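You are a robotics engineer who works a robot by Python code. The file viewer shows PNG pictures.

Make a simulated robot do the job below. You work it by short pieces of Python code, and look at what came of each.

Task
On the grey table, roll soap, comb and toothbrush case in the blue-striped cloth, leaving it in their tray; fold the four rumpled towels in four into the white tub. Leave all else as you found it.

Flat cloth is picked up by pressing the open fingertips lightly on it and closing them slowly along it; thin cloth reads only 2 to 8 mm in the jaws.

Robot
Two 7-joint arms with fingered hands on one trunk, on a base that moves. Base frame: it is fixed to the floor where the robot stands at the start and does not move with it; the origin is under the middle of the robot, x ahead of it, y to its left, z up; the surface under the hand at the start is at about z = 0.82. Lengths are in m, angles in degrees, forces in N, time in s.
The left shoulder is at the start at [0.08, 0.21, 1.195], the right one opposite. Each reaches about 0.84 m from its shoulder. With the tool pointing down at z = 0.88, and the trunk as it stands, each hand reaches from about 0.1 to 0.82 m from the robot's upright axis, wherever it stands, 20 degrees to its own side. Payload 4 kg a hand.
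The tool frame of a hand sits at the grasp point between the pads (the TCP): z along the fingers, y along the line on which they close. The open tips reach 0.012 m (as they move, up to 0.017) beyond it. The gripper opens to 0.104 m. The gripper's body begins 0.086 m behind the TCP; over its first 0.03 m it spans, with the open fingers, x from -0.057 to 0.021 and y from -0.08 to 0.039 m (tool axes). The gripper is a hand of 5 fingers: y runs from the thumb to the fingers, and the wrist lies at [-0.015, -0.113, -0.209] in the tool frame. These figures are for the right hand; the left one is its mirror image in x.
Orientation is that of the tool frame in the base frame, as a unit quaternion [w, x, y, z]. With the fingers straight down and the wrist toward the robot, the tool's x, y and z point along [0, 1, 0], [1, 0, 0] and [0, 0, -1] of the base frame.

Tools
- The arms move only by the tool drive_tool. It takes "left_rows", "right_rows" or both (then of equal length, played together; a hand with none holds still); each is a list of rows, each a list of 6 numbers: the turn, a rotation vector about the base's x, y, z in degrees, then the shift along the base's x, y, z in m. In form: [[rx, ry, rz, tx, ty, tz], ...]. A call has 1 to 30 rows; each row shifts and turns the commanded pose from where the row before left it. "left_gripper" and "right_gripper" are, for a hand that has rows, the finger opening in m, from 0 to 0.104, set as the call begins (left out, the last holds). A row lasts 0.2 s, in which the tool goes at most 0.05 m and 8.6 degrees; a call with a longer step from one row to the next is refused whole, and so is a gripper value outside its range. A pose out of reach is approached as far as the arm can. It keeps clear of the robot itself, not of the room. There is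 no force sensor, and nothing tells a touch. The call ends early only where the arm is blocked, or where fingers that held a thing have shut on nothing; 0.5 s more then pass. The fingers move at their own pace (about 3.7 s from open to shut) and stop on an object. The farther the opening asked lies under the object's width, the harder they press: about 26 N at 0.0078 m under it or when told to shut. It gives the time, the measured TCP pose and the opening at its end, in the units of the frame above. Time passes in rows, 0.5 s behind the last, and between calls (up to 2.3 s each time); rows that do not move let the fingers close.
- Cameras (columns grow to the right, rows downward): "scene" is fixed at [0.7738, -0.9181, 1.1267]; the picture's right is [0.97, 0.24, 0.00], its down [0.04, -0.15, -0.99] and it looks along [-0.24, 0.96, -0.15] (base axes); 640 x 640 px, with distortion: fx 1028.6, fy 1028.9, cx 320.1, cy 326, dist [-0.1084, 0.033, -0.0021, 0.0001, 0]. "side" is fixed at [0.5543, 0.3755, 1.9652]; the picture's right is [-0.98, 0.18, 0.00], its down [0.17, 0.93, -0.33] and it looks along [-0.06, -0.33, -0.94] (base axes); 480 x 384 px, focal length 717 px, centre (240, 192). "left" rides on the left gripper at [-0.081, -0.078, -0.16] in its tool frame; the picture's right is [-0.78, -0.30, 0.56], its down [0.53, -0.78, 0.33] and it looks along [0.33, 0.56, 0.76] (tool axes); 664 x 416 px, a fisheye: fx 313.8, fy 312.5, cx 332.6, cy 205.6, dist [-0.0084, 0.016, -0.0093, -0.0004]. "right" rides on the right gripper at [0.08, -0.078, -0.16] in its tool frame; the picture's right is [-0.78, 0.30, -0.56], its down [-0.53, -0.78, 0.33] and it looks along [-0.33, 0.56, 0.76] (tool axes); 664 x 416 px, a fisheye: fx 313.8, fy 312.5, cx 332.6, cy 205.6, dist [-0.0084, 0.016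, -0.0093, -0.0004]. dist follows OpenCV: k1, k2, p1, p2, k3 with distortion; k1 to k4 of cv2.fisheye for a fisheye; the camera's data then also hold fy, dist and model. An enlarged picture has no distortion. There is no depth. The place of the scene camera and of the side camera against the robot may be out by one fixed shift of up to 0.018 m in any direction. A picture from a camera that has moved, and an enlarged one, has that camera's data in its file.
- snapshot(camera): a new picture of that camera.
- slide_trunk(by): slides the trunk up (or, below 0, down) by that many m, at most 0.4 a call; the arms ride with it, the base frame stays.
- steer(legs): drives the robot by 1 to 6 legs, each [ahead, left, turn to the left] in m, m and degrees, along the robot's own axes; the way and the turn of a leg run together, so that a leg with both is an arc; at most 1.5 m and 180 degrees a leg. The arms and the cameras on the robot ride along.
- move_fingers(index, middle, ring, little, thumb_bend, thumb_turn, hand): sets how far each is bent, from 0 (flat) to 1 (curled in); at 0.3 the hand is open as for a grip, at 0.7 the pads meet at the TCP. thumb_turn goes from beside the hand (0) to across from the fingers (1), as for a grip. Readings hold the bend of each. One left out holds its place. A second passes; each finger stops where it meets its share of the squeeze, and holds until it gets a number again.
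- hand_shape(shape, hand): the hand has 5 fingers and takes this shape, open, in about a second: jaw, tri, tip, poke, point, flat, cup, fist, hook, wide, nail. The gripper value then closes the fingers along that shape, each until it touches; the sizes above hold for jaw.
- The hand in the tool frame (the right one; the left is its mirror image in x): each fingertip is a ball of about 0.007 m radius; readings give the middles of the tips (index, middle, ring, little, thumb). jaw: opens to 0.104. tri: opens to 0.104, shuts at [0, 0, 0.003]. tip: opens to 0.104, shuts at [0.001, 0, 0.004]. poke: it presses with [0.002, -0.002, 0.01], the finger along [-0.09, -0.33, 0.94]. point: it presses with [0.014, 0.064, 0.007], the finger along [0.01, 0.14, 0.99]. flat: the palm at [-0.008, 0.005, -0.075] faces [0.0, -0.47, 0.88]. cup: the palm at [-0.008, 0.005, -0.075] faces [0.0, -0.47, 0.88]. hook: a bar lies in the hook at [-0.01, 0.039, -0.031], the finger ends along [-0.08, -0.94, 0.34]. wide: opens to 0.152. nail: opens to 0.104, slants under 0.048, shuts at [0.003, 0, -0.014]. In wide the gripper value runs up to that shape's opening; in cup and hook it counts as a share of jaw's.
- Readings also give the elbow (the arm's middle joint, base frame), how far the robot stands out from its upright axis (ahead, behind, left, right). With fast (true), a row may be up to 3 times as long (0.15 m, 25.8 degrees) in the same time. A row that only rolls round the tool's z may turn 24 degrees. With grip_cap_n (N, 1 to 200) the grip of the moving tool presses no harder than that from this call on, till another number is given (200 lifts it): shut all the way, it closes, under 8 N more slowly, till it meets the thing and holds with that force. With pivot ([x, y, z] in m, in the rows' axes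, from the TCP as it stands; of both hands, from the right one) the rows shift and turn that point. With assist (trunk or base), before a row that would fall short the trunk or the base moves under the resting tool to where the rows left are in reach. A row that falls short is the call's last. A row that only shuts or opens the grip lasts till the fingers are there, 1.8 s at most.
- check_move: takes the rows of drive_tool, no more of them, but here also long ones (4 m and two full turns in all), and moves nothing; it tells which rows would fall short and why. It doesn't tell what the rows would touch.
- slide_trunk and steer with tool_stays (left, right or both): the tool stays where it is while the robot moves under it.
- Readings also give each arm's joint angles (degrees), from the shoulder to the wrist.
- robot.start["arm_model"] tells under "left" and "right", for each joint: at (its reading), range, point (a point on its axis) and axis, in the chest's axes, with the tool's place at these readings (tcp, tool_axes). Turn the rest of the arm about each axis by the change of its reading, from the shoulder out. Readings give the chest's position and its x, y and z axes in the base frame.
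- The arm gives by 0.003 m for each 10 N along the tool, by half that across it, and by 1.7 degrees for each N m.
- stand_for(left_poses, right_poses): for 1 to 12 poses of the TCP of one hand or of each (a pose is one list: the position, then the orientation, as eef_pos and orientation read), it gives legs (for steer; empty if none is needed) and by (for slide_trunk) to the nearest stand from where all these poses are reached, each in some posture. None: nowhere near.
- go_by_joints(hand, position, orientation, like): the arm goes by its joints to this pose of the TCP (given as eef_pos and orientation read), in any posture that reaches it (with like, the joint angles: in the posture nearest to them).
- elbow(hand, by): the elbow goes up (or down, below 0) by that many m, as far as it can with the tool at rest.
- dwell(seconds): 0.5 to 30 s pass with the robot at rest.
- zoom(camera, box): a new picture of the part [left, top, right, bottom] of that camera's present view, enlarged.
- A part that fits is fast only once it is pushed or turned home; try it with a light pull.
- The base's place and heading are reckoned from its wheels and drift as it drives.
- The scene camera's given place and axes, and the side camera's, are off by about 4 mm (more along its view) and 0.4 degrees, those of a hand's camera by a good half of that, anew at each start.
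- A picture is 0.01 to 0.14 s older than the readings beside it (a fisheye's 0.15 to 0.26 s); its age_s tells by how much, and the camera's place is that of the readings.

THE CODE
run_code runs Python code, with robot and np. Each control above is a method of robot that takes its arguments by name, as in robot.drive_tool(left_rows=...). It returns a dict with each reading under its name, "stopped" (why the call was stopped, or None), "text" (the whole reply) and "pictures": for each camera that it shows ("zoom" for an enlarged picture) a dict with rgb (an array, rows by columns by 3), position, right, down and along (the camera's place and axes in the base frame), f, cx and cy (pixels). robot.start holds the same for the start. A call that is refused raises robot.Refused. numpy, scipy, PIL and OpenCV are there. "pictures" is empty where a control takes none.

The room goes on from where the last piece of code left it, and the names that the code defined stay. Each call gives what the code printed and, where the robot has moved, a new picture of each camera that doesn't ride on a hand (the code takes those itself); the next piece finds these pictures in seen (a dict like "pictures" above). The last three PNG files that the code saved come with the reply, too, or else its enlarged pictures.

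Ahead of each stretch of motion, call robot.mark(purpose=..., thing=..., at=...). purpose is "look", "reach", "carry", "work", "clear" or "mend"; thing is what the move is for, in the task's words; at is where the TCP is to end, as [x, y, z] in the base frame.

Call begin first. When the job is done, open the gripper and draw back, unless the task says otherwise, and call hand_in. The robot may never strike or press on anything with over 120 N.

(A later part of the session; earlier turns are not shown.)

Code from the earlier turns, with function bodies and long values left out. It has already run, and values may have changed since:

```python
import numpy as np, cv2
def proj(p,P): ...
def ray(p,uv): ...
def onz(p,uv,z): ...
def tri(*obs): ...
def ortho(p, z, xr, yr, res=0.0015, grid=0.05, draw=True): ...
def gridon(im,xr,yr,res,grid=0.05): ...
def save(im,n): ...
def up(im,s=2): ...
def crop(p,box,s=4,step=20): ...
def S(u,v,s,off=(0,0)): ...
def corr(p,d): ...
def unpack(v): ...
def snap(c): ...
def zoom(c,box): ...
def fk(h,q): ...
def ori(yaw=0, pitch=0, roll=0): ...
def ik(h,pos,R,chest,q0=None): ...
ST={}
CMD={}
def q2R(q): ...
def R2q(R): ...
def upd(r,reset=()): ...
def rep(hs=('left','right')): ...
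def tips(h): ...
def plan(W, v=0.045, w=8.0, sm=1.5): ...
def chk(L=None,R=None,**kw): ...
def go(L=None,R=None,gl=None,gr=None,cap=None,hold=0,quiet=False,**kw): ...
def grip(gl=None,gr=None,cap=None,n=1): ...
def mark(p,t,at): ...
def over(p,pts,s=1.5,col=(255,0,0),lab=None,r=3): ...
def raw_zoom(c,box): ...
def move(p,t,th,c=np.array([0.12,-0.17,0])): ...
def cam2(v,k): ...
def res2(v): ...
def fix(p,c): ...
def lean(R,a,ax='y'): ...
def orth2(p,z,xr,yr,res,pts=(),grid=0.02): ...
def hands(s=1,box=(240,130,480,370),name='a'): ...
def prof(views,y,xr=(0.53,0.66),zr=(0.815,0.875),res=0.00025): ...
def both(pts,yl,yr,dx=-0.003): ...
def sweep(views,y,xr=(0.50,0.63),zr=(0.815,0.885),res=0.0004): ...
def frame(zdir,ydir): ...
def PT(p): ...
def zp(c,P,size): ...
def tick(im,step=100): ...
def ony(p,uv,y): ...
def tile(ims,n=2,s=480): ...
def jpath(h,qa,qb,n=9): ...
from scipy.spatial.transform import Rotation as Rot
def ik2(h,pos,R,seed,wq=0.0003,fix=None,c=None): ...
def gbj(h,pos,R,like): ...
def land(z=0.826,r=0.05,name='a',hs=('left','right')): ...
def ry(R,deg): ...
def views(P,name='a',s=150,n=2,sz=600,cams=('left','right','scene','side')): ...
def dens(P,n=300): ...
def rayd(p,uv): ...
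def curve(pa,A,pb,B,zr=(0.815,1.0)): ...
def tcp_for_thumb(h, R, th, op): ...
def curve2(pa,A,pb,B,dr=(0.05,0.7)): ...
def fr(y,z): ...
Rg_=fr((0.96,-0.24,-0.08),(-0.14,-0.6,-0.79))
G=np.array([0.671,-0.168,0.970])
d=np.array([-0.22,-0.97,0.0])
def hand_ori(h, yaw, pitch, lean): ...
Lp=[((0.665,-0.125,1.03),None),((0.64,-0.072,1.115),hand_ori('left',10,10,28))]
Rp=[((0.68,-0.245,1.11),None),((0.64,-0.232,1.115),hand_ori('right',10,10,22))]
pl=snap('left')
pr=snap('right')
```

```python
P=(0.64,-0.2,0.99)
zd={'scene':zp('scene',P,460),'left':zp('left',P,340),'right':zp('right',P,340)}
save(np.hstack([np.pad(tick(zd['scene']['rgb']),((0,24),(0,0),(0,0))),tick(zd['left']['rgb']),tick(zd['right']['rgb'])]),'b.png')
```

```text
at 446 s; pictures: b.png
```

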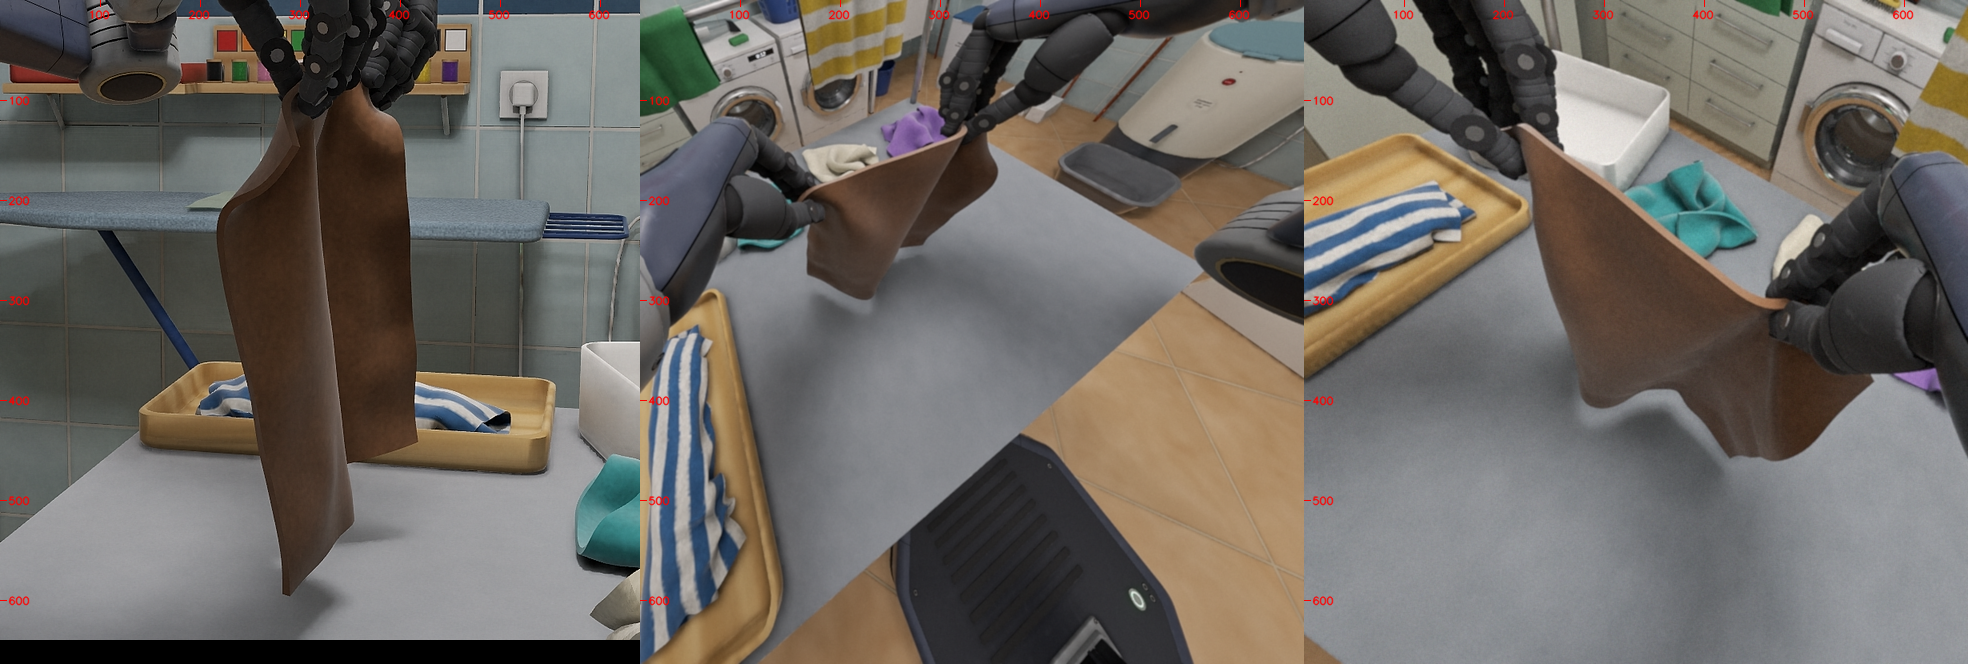

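```python
print('B',tri((zd['scene'],(297,147)),(zd['right'],(568,381))))
print('BR',tri((zd['scene'],(286,596)),(zd['right'],(428,456)),(zd['left'],(284,245))))
print('BL',tri((zd['scene'],(417,441)),(zd['left'],(167,272))))
print(tips('left').round(3)[[0,4]],tips('right').round(3)[[0,4]])
```

```text
B (array([ 0.64344638, -0.28514674,  1.08550061]), [0.0018, 0.0018])
BR (array([ 0.63067773, -0.24574405,  0.85286513]), [0.0017, 0.0015, 0.0032])
BL (array([ 0.67502005, -0.04777038,  0.88494184]), [0.0005, 0.0005])
[[ 0.646 -0.081  1.115]
 [ 0.632 -0.076  1.111]] [[ 0.641 -0.223  1.115]
 [ 0.632 -0.232  1.109]]
at 446 s; pictures: none, as the robot has not moved
```

```python
go(R=[((0.64,-0.233,1.115),None)],v=0.001,gr=0,cap=2,hold=2)
print(np.round(ST['right_fingertips'],4)[[0,1,4]])
go(R=[((0.64,-0.275,1.115),None)],v=0.007)
print(np.round(ST['right_fingertips'],4)[[0,1,4]])
save(tile([snap('left')['rgb'],snap('right')['rgb']],2,664),'a.png')
```

```text
right [ 0.6397 -0.2319  1.1149] err mm [-0.3  1.1 -0.1] deg [-0.4  0.2 -0.1] open 0.0 q [12, 55, -21, 107, 36, -103, 31] elb [0.427, -0.434, 1.007]
[[ 0.0075  0.0028  0.0037]
 [-0.0126  0.005   0.0052]
 [-0.0041 -0.008   0.0042]]
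right [ 0.6386 -0.2704  1.1154] err mm [-1.4  4.6  0.4] deg [-0.1  0.1  0.3] open 0.0 q [17, 54, -18, 107, 40, -104, 26] elb [0.419, -0.45, 1.003]
[[ 0.0069  0.0045  0.0041]
 [-0.0115  0.0043  0.005 ]
 [ 0.0008 -0.0103  0.0049]]
at 450 s; pictures: scene, side, a.png
```

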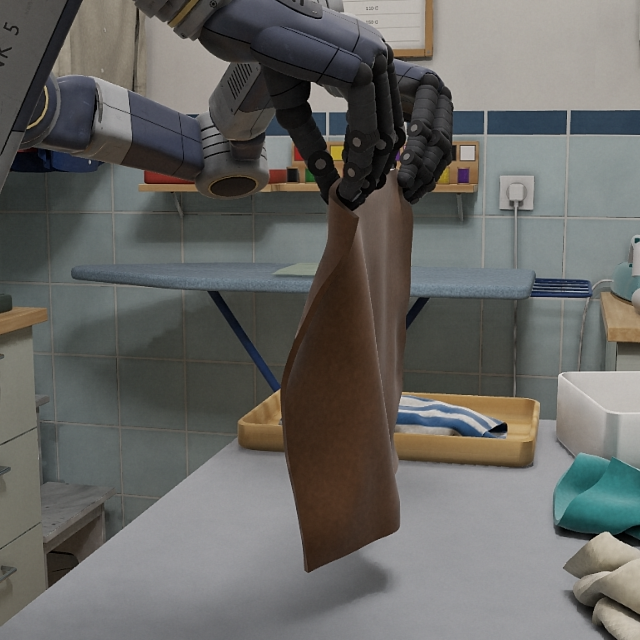

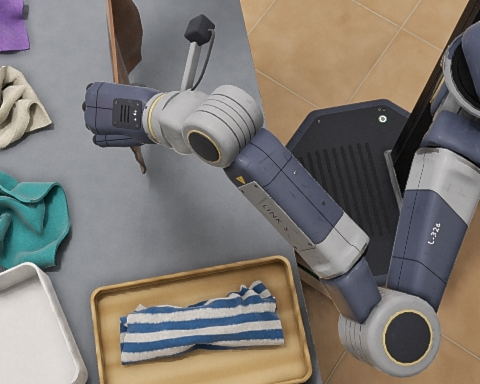

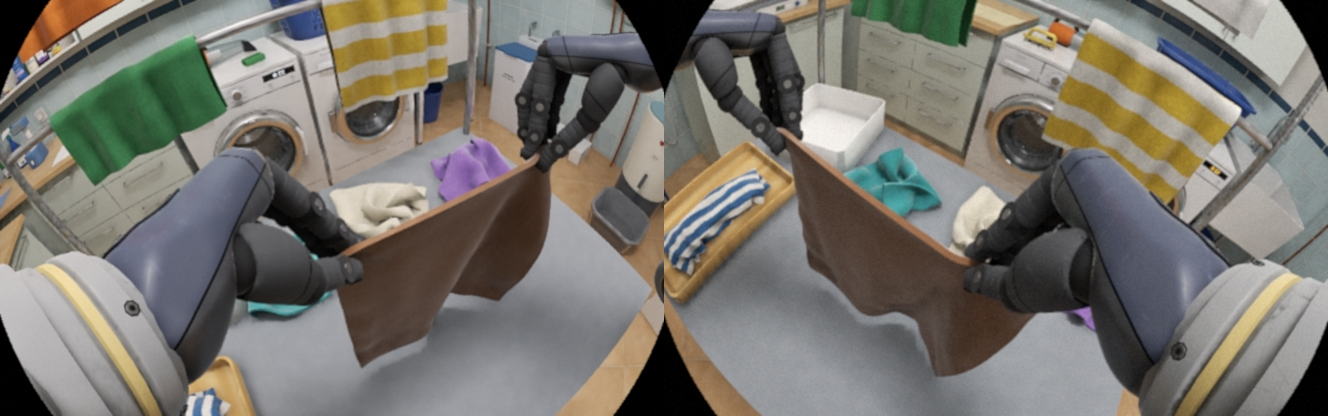

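```python
go(R=[((0.64,-0.266,1.115),None)],v=0.005,gr=0,cap=22,hold=1)
rep()
pl_=np.array(ST['left_eef_pos']); pr_=np.array(ST['right_eef_pos'])
zd={'scene':zp('scene',pr_-[0,0,0.02],200),'l':zoom('left',(260,170,440,350)),'r':zoom('right',(224,170,404,350)),'rl':zp('right',pl_,90),'lr':zp('left',pr_,90)}
save(tile([tick(zd[k]['rgb']) for k in zd],3,560),'b.png')
```

```text
right [ 0.6395 -0.2642  1.1148] err mm [-0.5  1.8 -0.2] deg [-0.3  0.2 -0.1] open 0.0 q [16, 54, -18, 107, 40, -104, 27] elb [0.42, -0.447, 1.004]
left [ 0.6399 -0.0744  1.1147] err mm [-0.1 -2.4 -0.3] deg [-0.2 -0.1 -0.3] open 0.0 q [52, 81, -66, 106, 75, -63, 50] elb [0.367, 0.286, 1.14]
right [ 0.6395 -0.2642  1.1148] err mm [-0.5  1.8 -0.2] deg [-0.3  0.2 -0.1] open 0.0 q [16, 54, -18, 107, 40, -104, 27] elb [0.42, -0.447, 1.004]
at 454 s; pictures: scene, side, b.png
```

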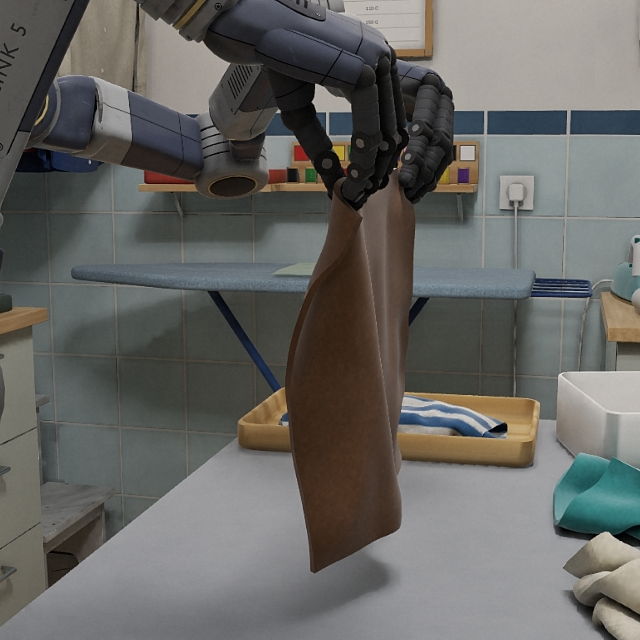

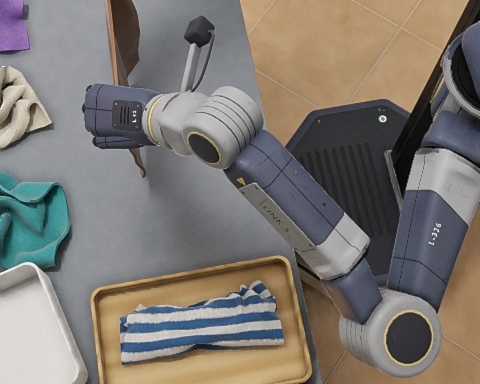

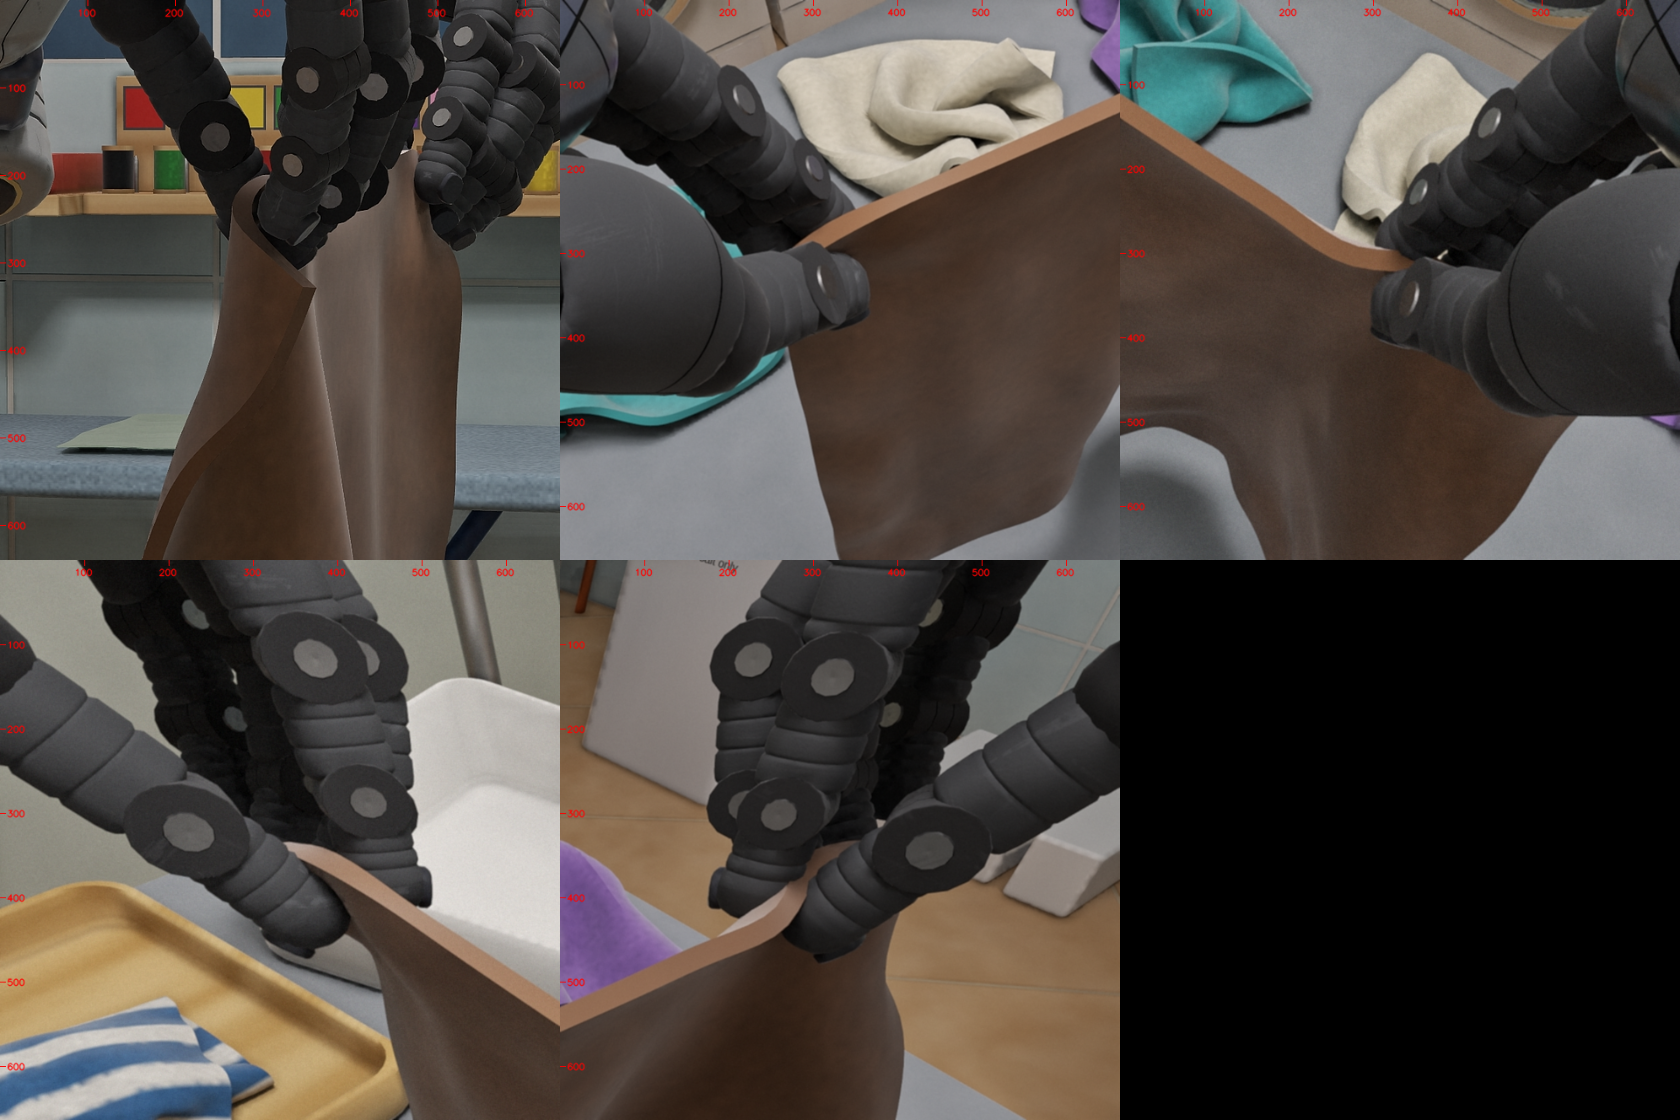

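```python
def two(path,yl,yr,ll=28,lr=22,yaw=10):
    L=[((x,yl,z),hand_ori('left',yaw,p,ll)) for x,z,p in path]; R=[((x,yr,z),hand_ori('right',yaw,p,lr)) for x,z,p in path]
    return L,R
L,Rr=two([(0.585,1.10,8),(0.585,1.055,4),(0.63,1.02,0),(0.70,0.975,0),(0.775,0.93,0)],-0.074,-0.259)
chk(L=L,R=Rr,v=[0.02,0.02,0.03,0.03,0.03])
go(L=L,R=Rr,v=[0.02,0.02,0.03,0.03,0.03])
pl=snap('left'); pr=snap('right')
save(tile([pl['rgb'],pr['rgb']],2,664),'a.png')
save(np.hstack([orth2(pl,0.824,(0.54,0.80),(-0.36,0.0),0.0006),orth2(pr,0.824,(0.54,0.80),(-0.36,0.0),0.0006)]),'b.png')
```

```text
15 rows: every row is in reach
left fingertips at the last pose, as now bent (base frame): [[0.782, -0.085, 0.929], [0.779, -0.072, 0.921], [0.78, -0.051, 0.917], [0.785, -0.033, 0.921], [0.768, -0.079, 0.928]]
right fingertips at the last pose, as now bent (base frame): [[0.778, -0.249, 0.927], [0.779, -0.265, 0.922], [0.779, -0.282, 0.92], [0.784, -0.3, 0.925], [0.766, -0.257, 0.926]]
left [ 0.7756 -0.0746  0.9298] err mm [ 0.6 -0.6 -0.2] deg [-0.3  0.1 -0.2] open 0.0 q [32, 69, -74, 63, 78, -50, 22] elb [0.423, 0.208, 1.08]
right [ 0.7747 -0.2573  0.9294] err mm [-0.3  1.7 -0.6] deg [-0.1 -0.2  0.1] open 0.0 q [15, 52, -30, 66, 40, -72, 12] elb [0.412, -0.444, 0.994]
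at 459 s; pictures: scene, side, a.png, b.png
```

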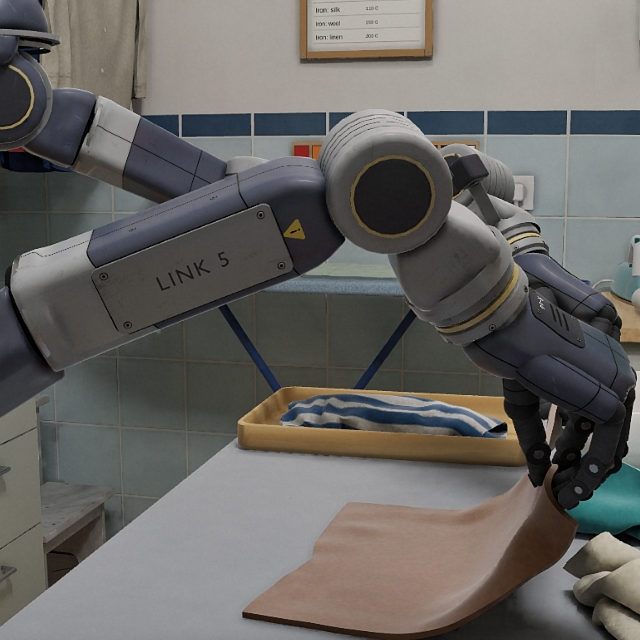

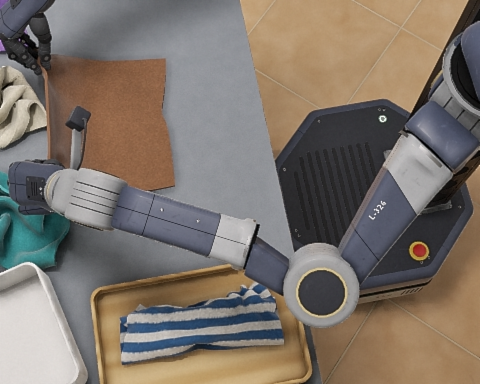

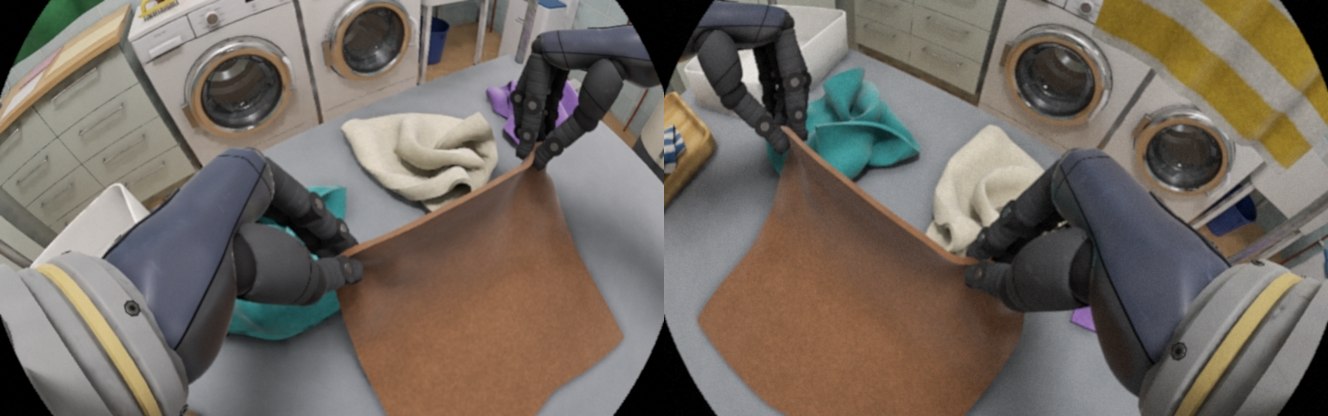

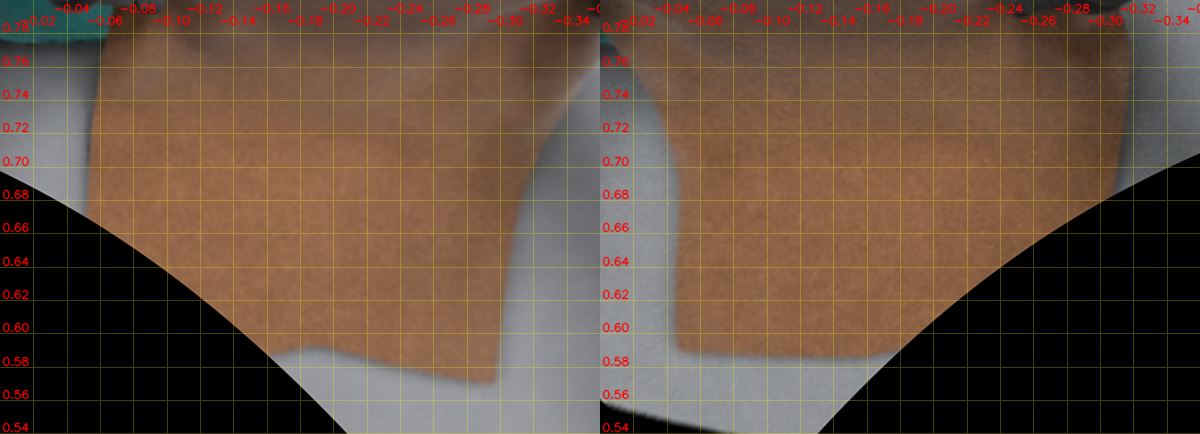

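```python
def fold1(pts,Lend,Rend,ll=28,lr=22,yaw=10,yaw_end=None):
    l0=np.array(CMD['left'][0]) if False else np.array(ST['left_eef_pos']); r0=np.array(ST['right_eef_pos'])
    L=[];R=[]
    for s,z,p in pts:
        a=l0+(np.array(Lend)-l0)*s; b=r0+(np.array(Rend)-r0)*s
        L.append(((a[0],a[1],z),hand_ori('left',yaw,p,ll))); R.append(((b[0],b[1],z),hand_ori('right',yaw,p,lr)))
    return L,R
L,Rr=fold1([(0.3,0.942,8),(0.66,0.922,18),(0.9,0.885,26),(1,0.852,28)],(0.606,-0.059,0),(0.59,-0.243,0))
chk(L=L,R=Rr,v=0.025)
go(L=L,R=Rr,v=0.025)
pl=snap('left'); pr=snap('right')
save(tile([pl['rgb'],pr['rgb']],2,664),'a.png')
save(zp('scene',(0.63,-0.2,0.85),300)['rgb'],'b.png')
save(orth2(zp('side',(0.63,-0.17,0.83),220),0.828,(0.53,0.76),(-0.34,0.0),0.0004),'c.png')
```

```text
11 rows: every row is in reach
left fingertips at the last pose, as now bent (base frame): [[0.612, -0.069, 0.854], [0.613, -0.057, 0.847], [0.617, -0.037, 0.84], [0.62, -0.019, 0.845], [0.6, -0.063, 0.846]]
right fingertips at the last pose, as now bent (base frame): [[0.594, -0.233, 0.852], [0.597, -0.248, 0.846], [0.599, -0.265, 0.843], [0.601, -0.284, 0.849], [0.584, -0.24, 0.845]]
left [ 0.6061 -0.0593  0.8515] err mm [ 0.1 -0.3 -0.5] deg [-0.1  0.2 -0.5] open 0.0 q [85, 43, -116, 102, 46, -13, 18] elb [0.198, 0.253, 0.98]
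right [ 0.589  -0.2413  0.8518] err mm [-1.   1.7 -0.2] deg [ 0.1  0.3 -0.4] open 0.0 q [31, -12, -28, 109, 40, -43, -29] elb [0.124, -0.344, 0.905]
at 462 s; pictures: scene, side, a.png, b.png, c.png
```

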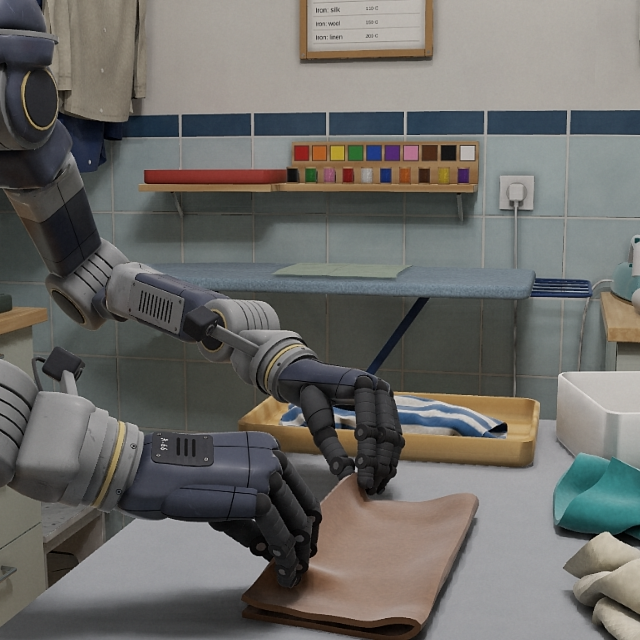

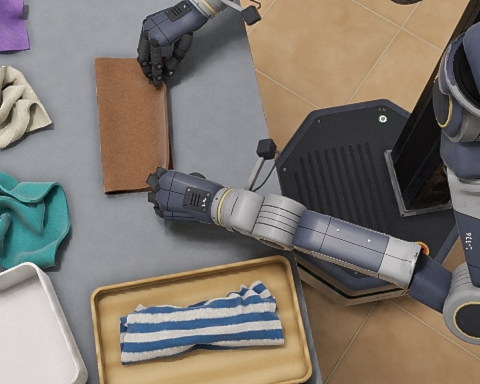

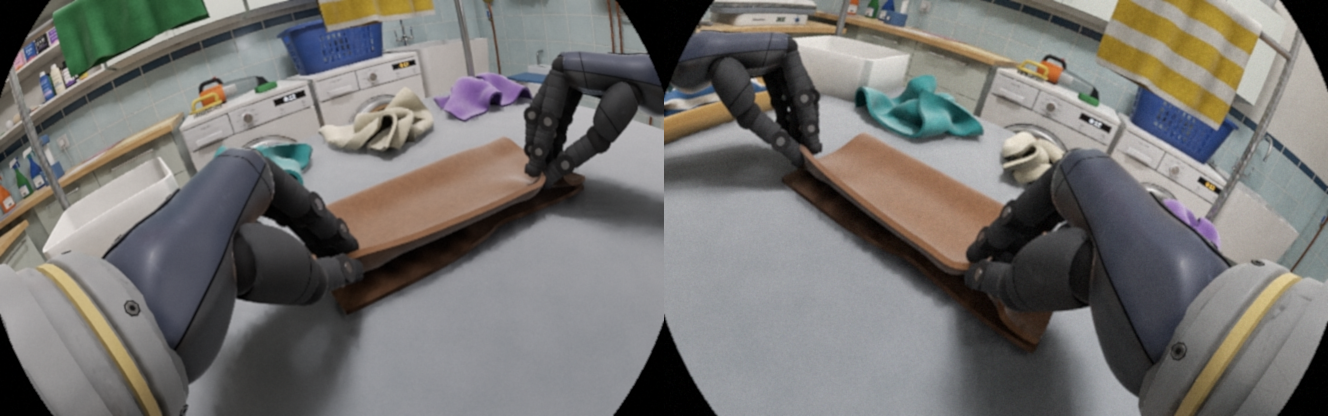

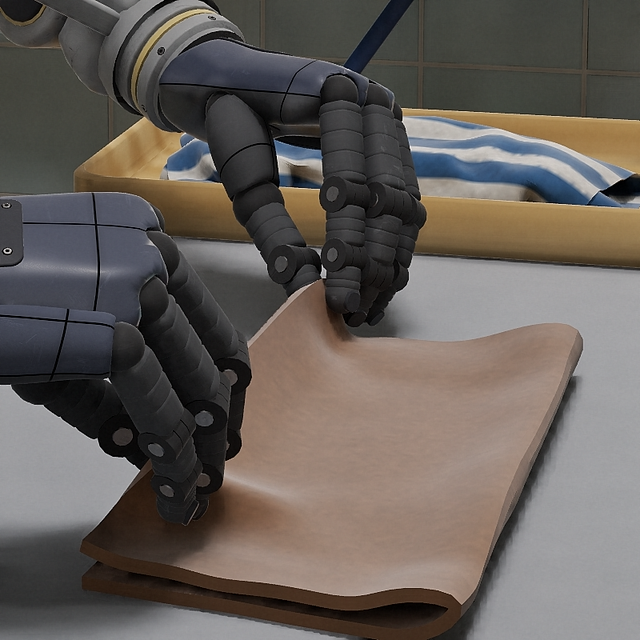

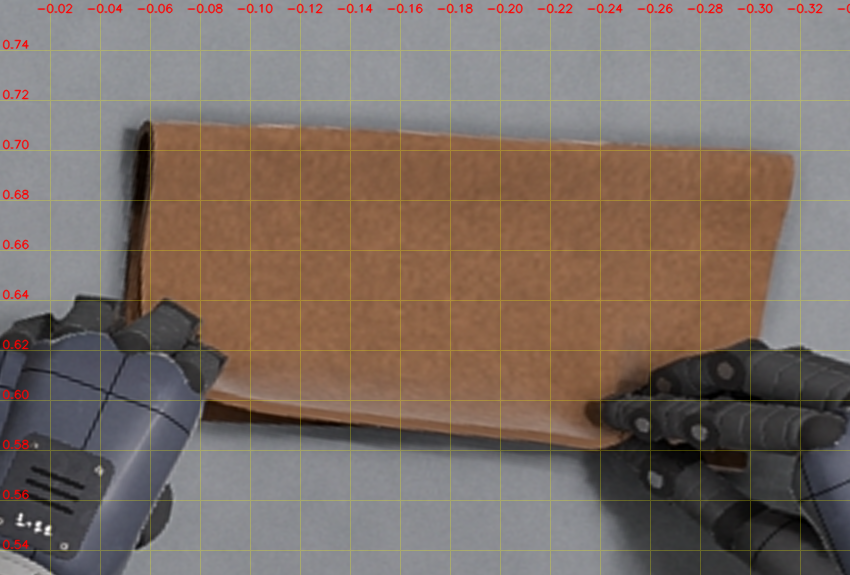

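```python
mark('clear','brown towel',[0.58,-0.05,0.90])
grip(gl=0.022,gr=0.022,n=1)
L=[((0.585,-0.05,0.866),None),((0.60,-0.08,0.91),ori(-50,15)),((0.648,-0.172,0.90),ori(-92,1.5)),((0.648,-0.176,0.872),ori(-94,1.5))]
Rr=[((0.568,-0.25,0.866),None),((0.58,-0.32,0.92),ori(28,15)),((0.62,-0.44,0.96),ori(45,12)),None]
chk(L=L,R=Rr,v=0.04)
```

```text
left [ 0.6065 -0.0596  0.8522] err mm [ 0.5 -0.6  0.2] deg [ 0.   0.3 -0.5] open 0.023 q [85, 42, -116, 102, 45, -13, 18] elb [0.198, 0.253, 0.979]
right [ 0.5892 -0.2412  0.8517] err mm [-0.8  1.8 -0.3] deg [ 0.1 -0.1 -0.4] open 0.0238 q [30, -12, -28, 109, 41, -43, -30] elb [0.123, -0.344, 0.905]
14 rows: every row is in reach
left fingertips at the last pose, as now bent (base frame): [[0.641, -0.194, 0.868], [0.658, -0.196, 0.868], [0.674, -0.198, 0.872], [0.69, -0.201, 0.884], [0.65, -0.158, 0.868]]
right fingertips at the last pose, as now bent (base frame): [[0.628, -0.421, 0.959], [0.641, -0.433, 0.96], [0.652, -0.446, 0.963], [0.663, -0.456, 0.976], [0.606, -0.452, 0.952]]
at 463 s; pictures: scene, side
```

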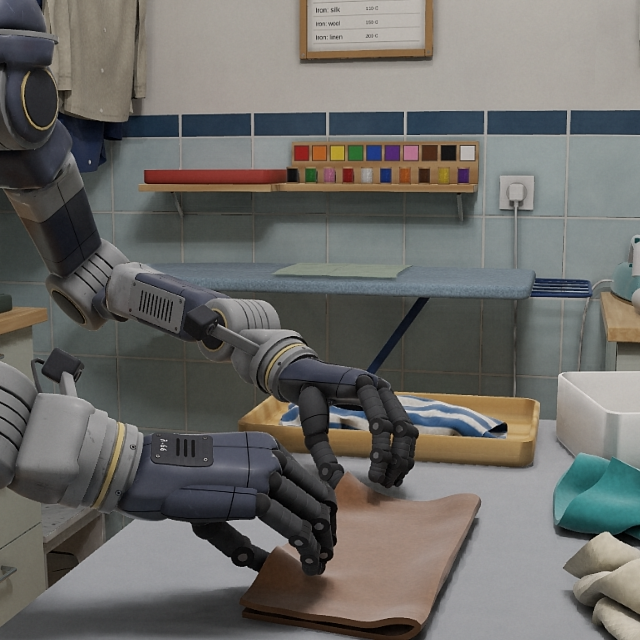

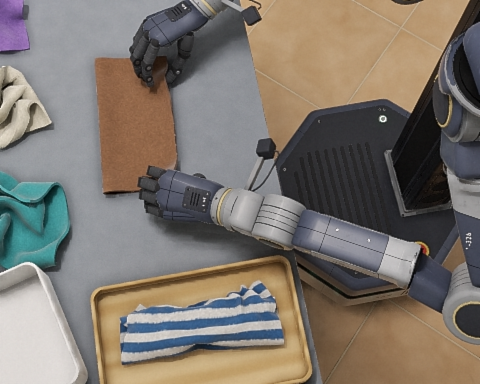

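```python
go(L=[((0.584,-0.053,0.858),None)],R=[((0.570,-0.248,0.858),None)],v=0.012)
mark('reach','brown towel',[0.648,-0.176,0.84])
go(L=L[1:],R=Rr[1:],v=0.04,gl=0.066)
land(z=0.83,r=0.14,hs=('left',))
save(zp('scene',(0.64,-0.2,0.85),300)['rgb'],'b.png')
save(orth2(zp('right',(0.64,-0.18,0.83),220),0.828,(0.53,0.76),(-0.34,0.0),0.0004),'c.png')
```

```text
left [ 0.5844 -0.0534  0.8586] err mm [ 0.4 -0.4  0.6] deg [-0.1  0.3 -0.3] open 0.0227 q [91, 44, -120, 107, 45, -13, 18] elb [0.176, 0.259, 0.986]
right [ 0.5689 -0.2458  0.858 ] err mm [-1.1  2.2 -0. ] deg [ 0.  -0.  -0.4] open 0.0235 q [30, -17, -25, 113, 42, -45, -33] elb [0.105, -0.332, 0.913]
left [ 0.6484 -0.1776  0.8721] err mm [ 0.4 -1.6  0.1] deg [ 0.1  0.1 -0.4] open 0.0661 q [19, 77, -94, 61, 114, -59, -63] elb [0.468, 0.158, 1.126]
right [ 0.6195 -0.4388  0.9602] err mm [-0.5  1.2  0.2] deg [ 0.1 -0.  -0.1] open 0.0235 q [42, 35, -17, 96, 57, -100, -46] elb [0.31, -0.486, 0.937]
at 467 s; pictures: scene, side, a.png, b.png, c.png
```

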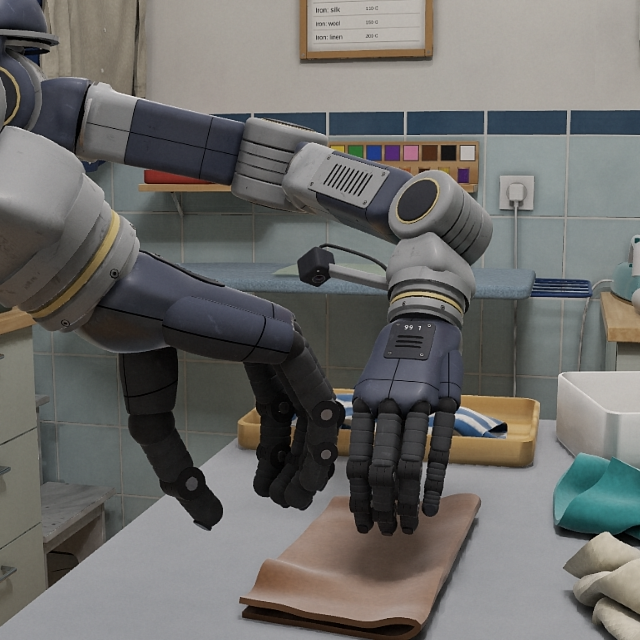

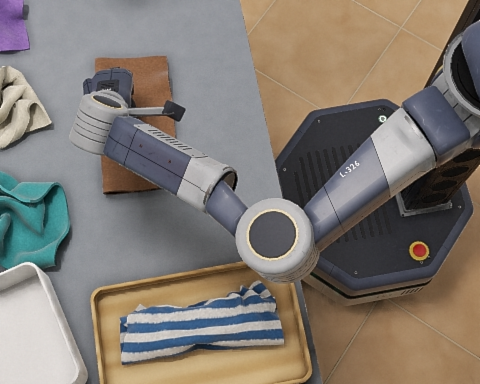

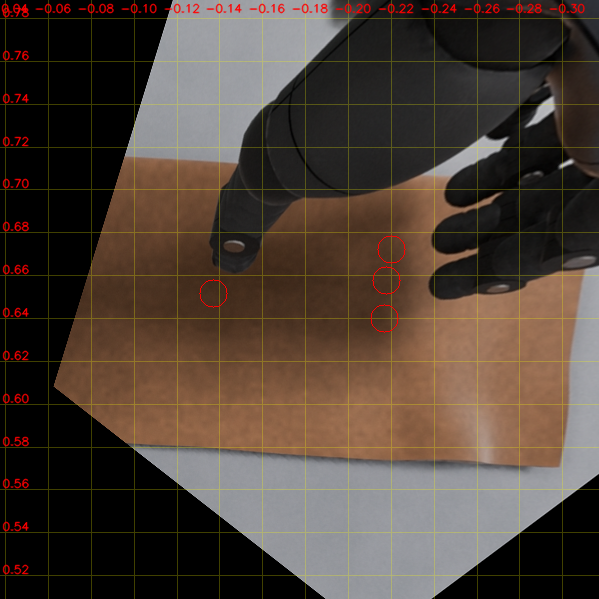

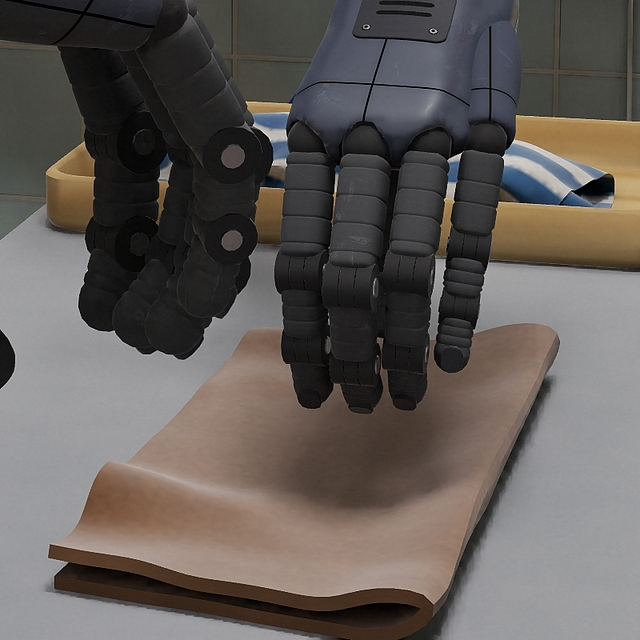

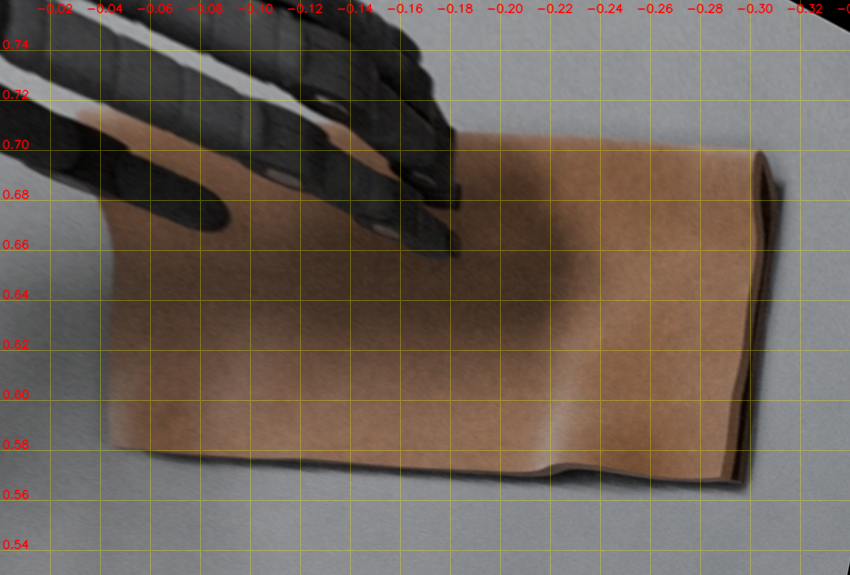

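```python
go(L=[((0.641,-0.175,0.852),None),((0.641,-0.175,0.8365),None)],v=0.014,sm=0.5)
print(tips('left').round(4))
mark('work','brown towel',[0.641,-0.175,0.95])
go(L=[((0.641,-0.175,0.836),None)],gl=0.03,cap=22,v=0.0001)
print(tips('left').round(4))
save(tile([zoom('left',(200,100,500,400))['rgb'],zp('right',(0.62,-0.18,0.84),170)['rgb']],2,640),'a.png')
```

```text
left [ 0.6416 -0.1766  0.8386] err mm [ 0.6 -1.6  2.1] deg [ 0.2  0.2 -0.2] open 0.0664 q [19, 74, -96, 60, 114, -56, -66] elb [0.464, 0.157, 1.11]
[[ 0.6332 -0.2162  0.8356]
 [ 0.6499 -0.2172  0.8363]
 [ 0.6653 -0.2192  0.8389]
 [ 0.6812 -0.2208  0.8512]
 [ 0.6448 -0.1351  0.8342]]
left [ 0.6414 -0.1779  0.8383] err mm [ 0.4 -2.9  2.3] deg [-0.1  0.2 -0.2] open 0.0157 q [19, 73, -96, 60, 114, -56, -66] elb [0.464, 0.156, 1.109]
[[ 0.6354 -0.1895  0.8347]
 [ 0.6513 -0.1918  0.8344]
 [ 0.6687 -0.1881  0.8386]
 [ 0.6822 -0.1907  0.851 ]
 [ 0.6425 -0.1622  0.836 ]]
at 471 s; pictures: scene, side, a.png
```

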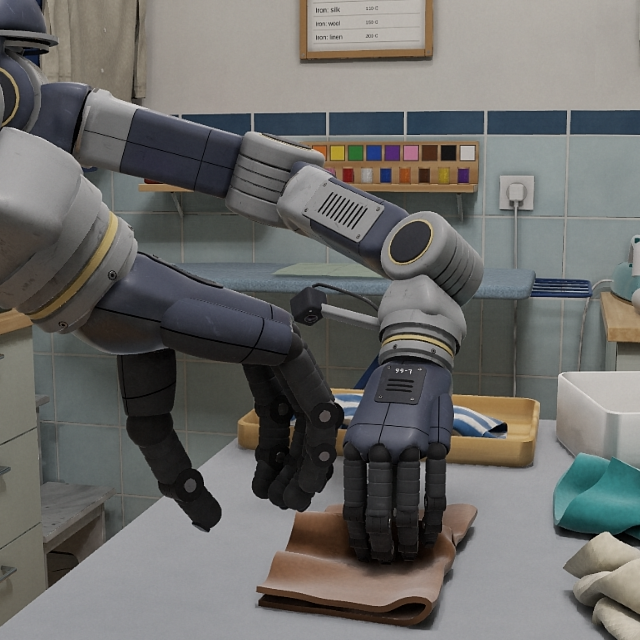

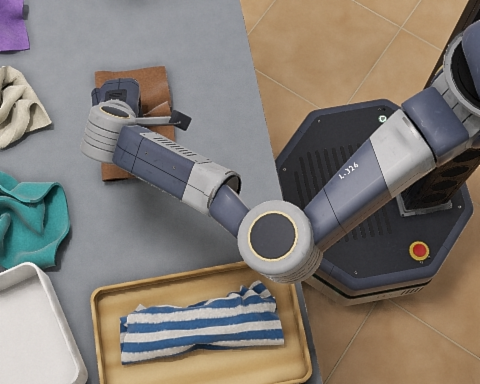

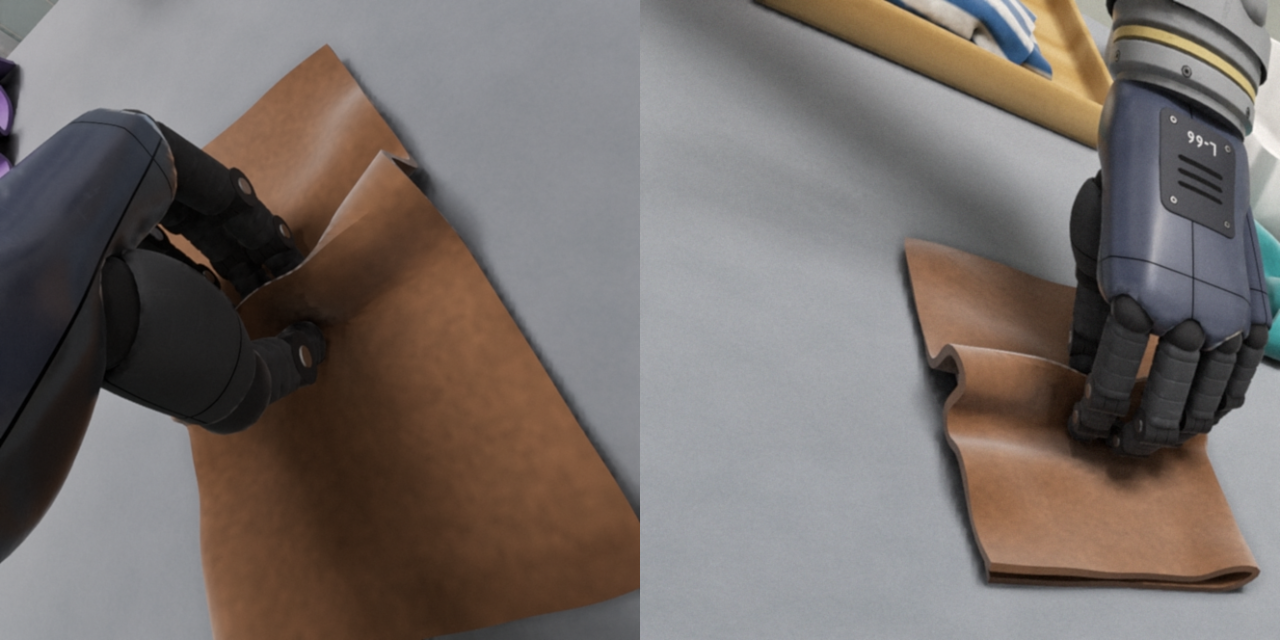

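```python
grip(gl=0,cap=22,n=1)
go(L=[((0.641,-0.175,0.90),None),((0.645,-0.165,0.96),ori(-88,4))],v=0.025,hold=1)
save(tile([zoom('left',(200,100,500,400))['rgb'],zp('right',(0.64,-0.17,0.91),200)['rgb'],zp('scene',(0.64,-0.17,0.91),260)['rgb']],3,600),'a.png')
```

```text
left [ 0.6416 -0.178   0.8384] err mm [ 0.6 -3.   2.4] deg [-0.1  0.2 -0.2] open 0.0067 q [19, 73, -96, 60, 114, -56, -66] elb [0.464, 0.156, 1.109]
left [ 0.6458 -0.1661  0.96  ] err mm [ 0.8 -1.1 -0. ] deg [-0.   0.2 -0.3] open 0.0 q [26, 86, -91, 71, 118, -59, -52] elb [0.459, 0.191, 1.174]
at 474 s; pictures: scene, side, a.png
```

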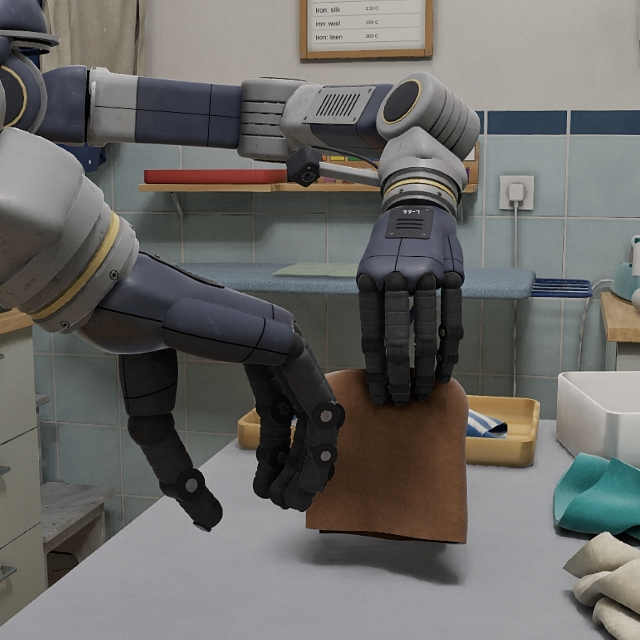

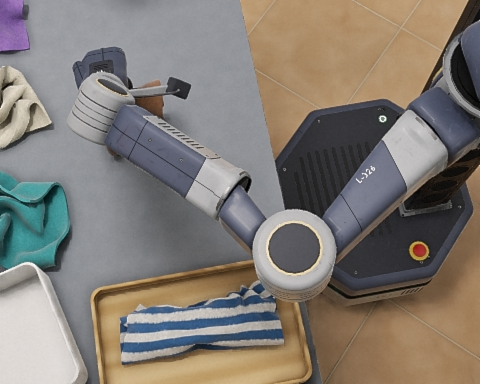

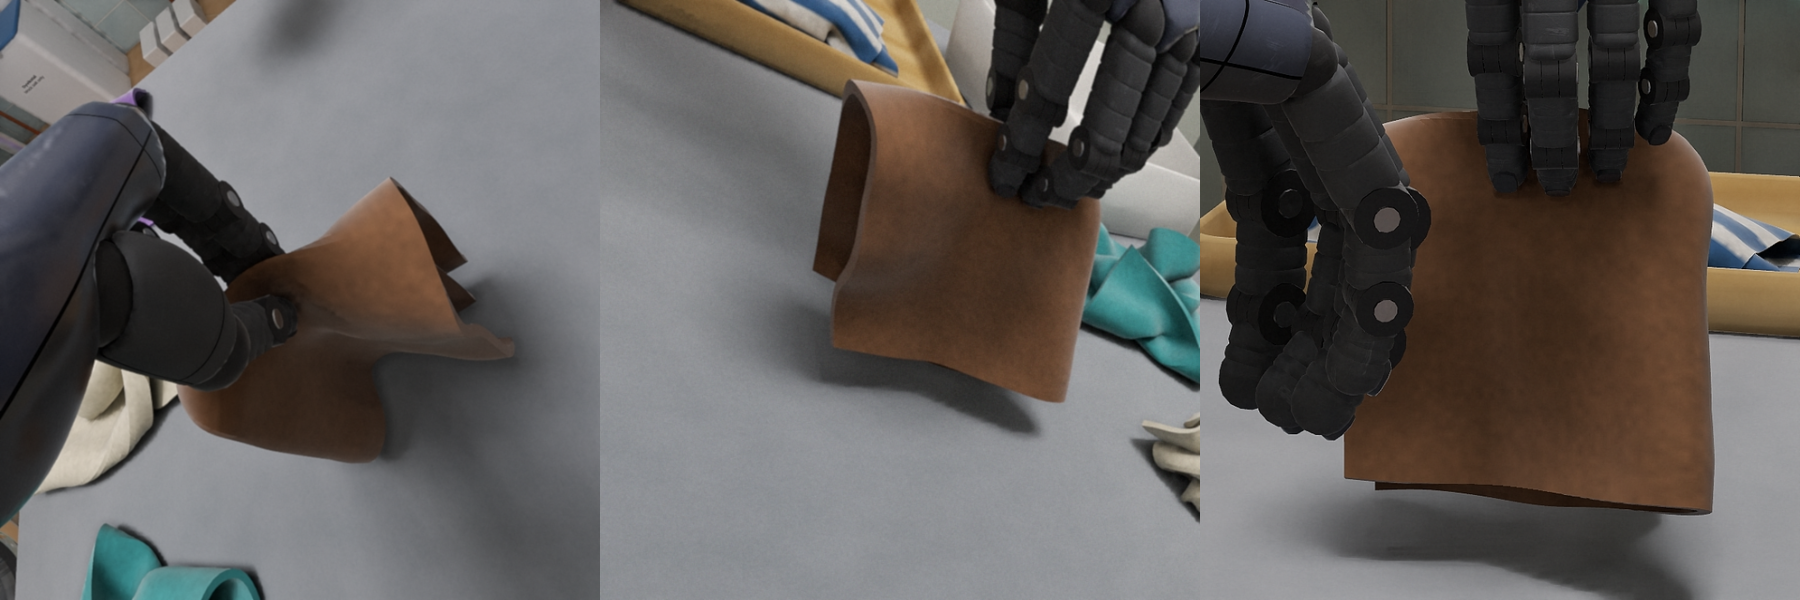

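```python
TC=np.array([0.883,0.173]); ta=np.radians(15); TU=np.array([np.cos(ta),np.sin(ta)]); TV=np.array([-np.sin(ta),np.cos(ta)])
def tub(u,v,z): p=TC+TU*u+TV*v; return (p[0],p[1],z)
mark('carry','brown towel',list(tub(-0.03,0,0.858)))
Lp=[((0.72,-0.05,1.02),ori(-50,14)),((0.84,0.12,1.035),ori(-2,25)),(tub(0.02,0,1.02),ori(15,27))]
chk(L=Lp+[(tub(0.03,0,0.925),None),(tub(-0.03,0,0.858),ori(15,32))])
go(L=Lp,hold=2)
pl=snap('left'); save(pl['rgb'],'a.png')
save(tile([zp('scene',tub(-0.02,0,0.94),240)['rgb'],zp('right',tub(0,0,0.92),130)['rgb']],2,600),'b.png')
save(orth2(pl,0.897,(0.74,1.03),(0.03,0.32),0.0005),'c.png')
```

```text
19 rows: every row is in reach
left fingertips at the last pose, as now bent (base frame): [[0.863, 0.162, 0.857], [0.859, 0.178, 0.857], [0.848, 0.192, 0.857], [0.839, 0.204, 0.869], [0.846, 0.164, 0.849]]
left [0.9036 0.1773 1.02  ] err mm [ 1.3 -0.9  0. ] deg [-0.2 -0.1 -0.1] open 0.0 q [37, 89, -99, 53, 41, -34, 63] elb [0.425, 0.241, 1.197]
at 478 s; pictures: scene, side, a.png, b.png, c.png
```

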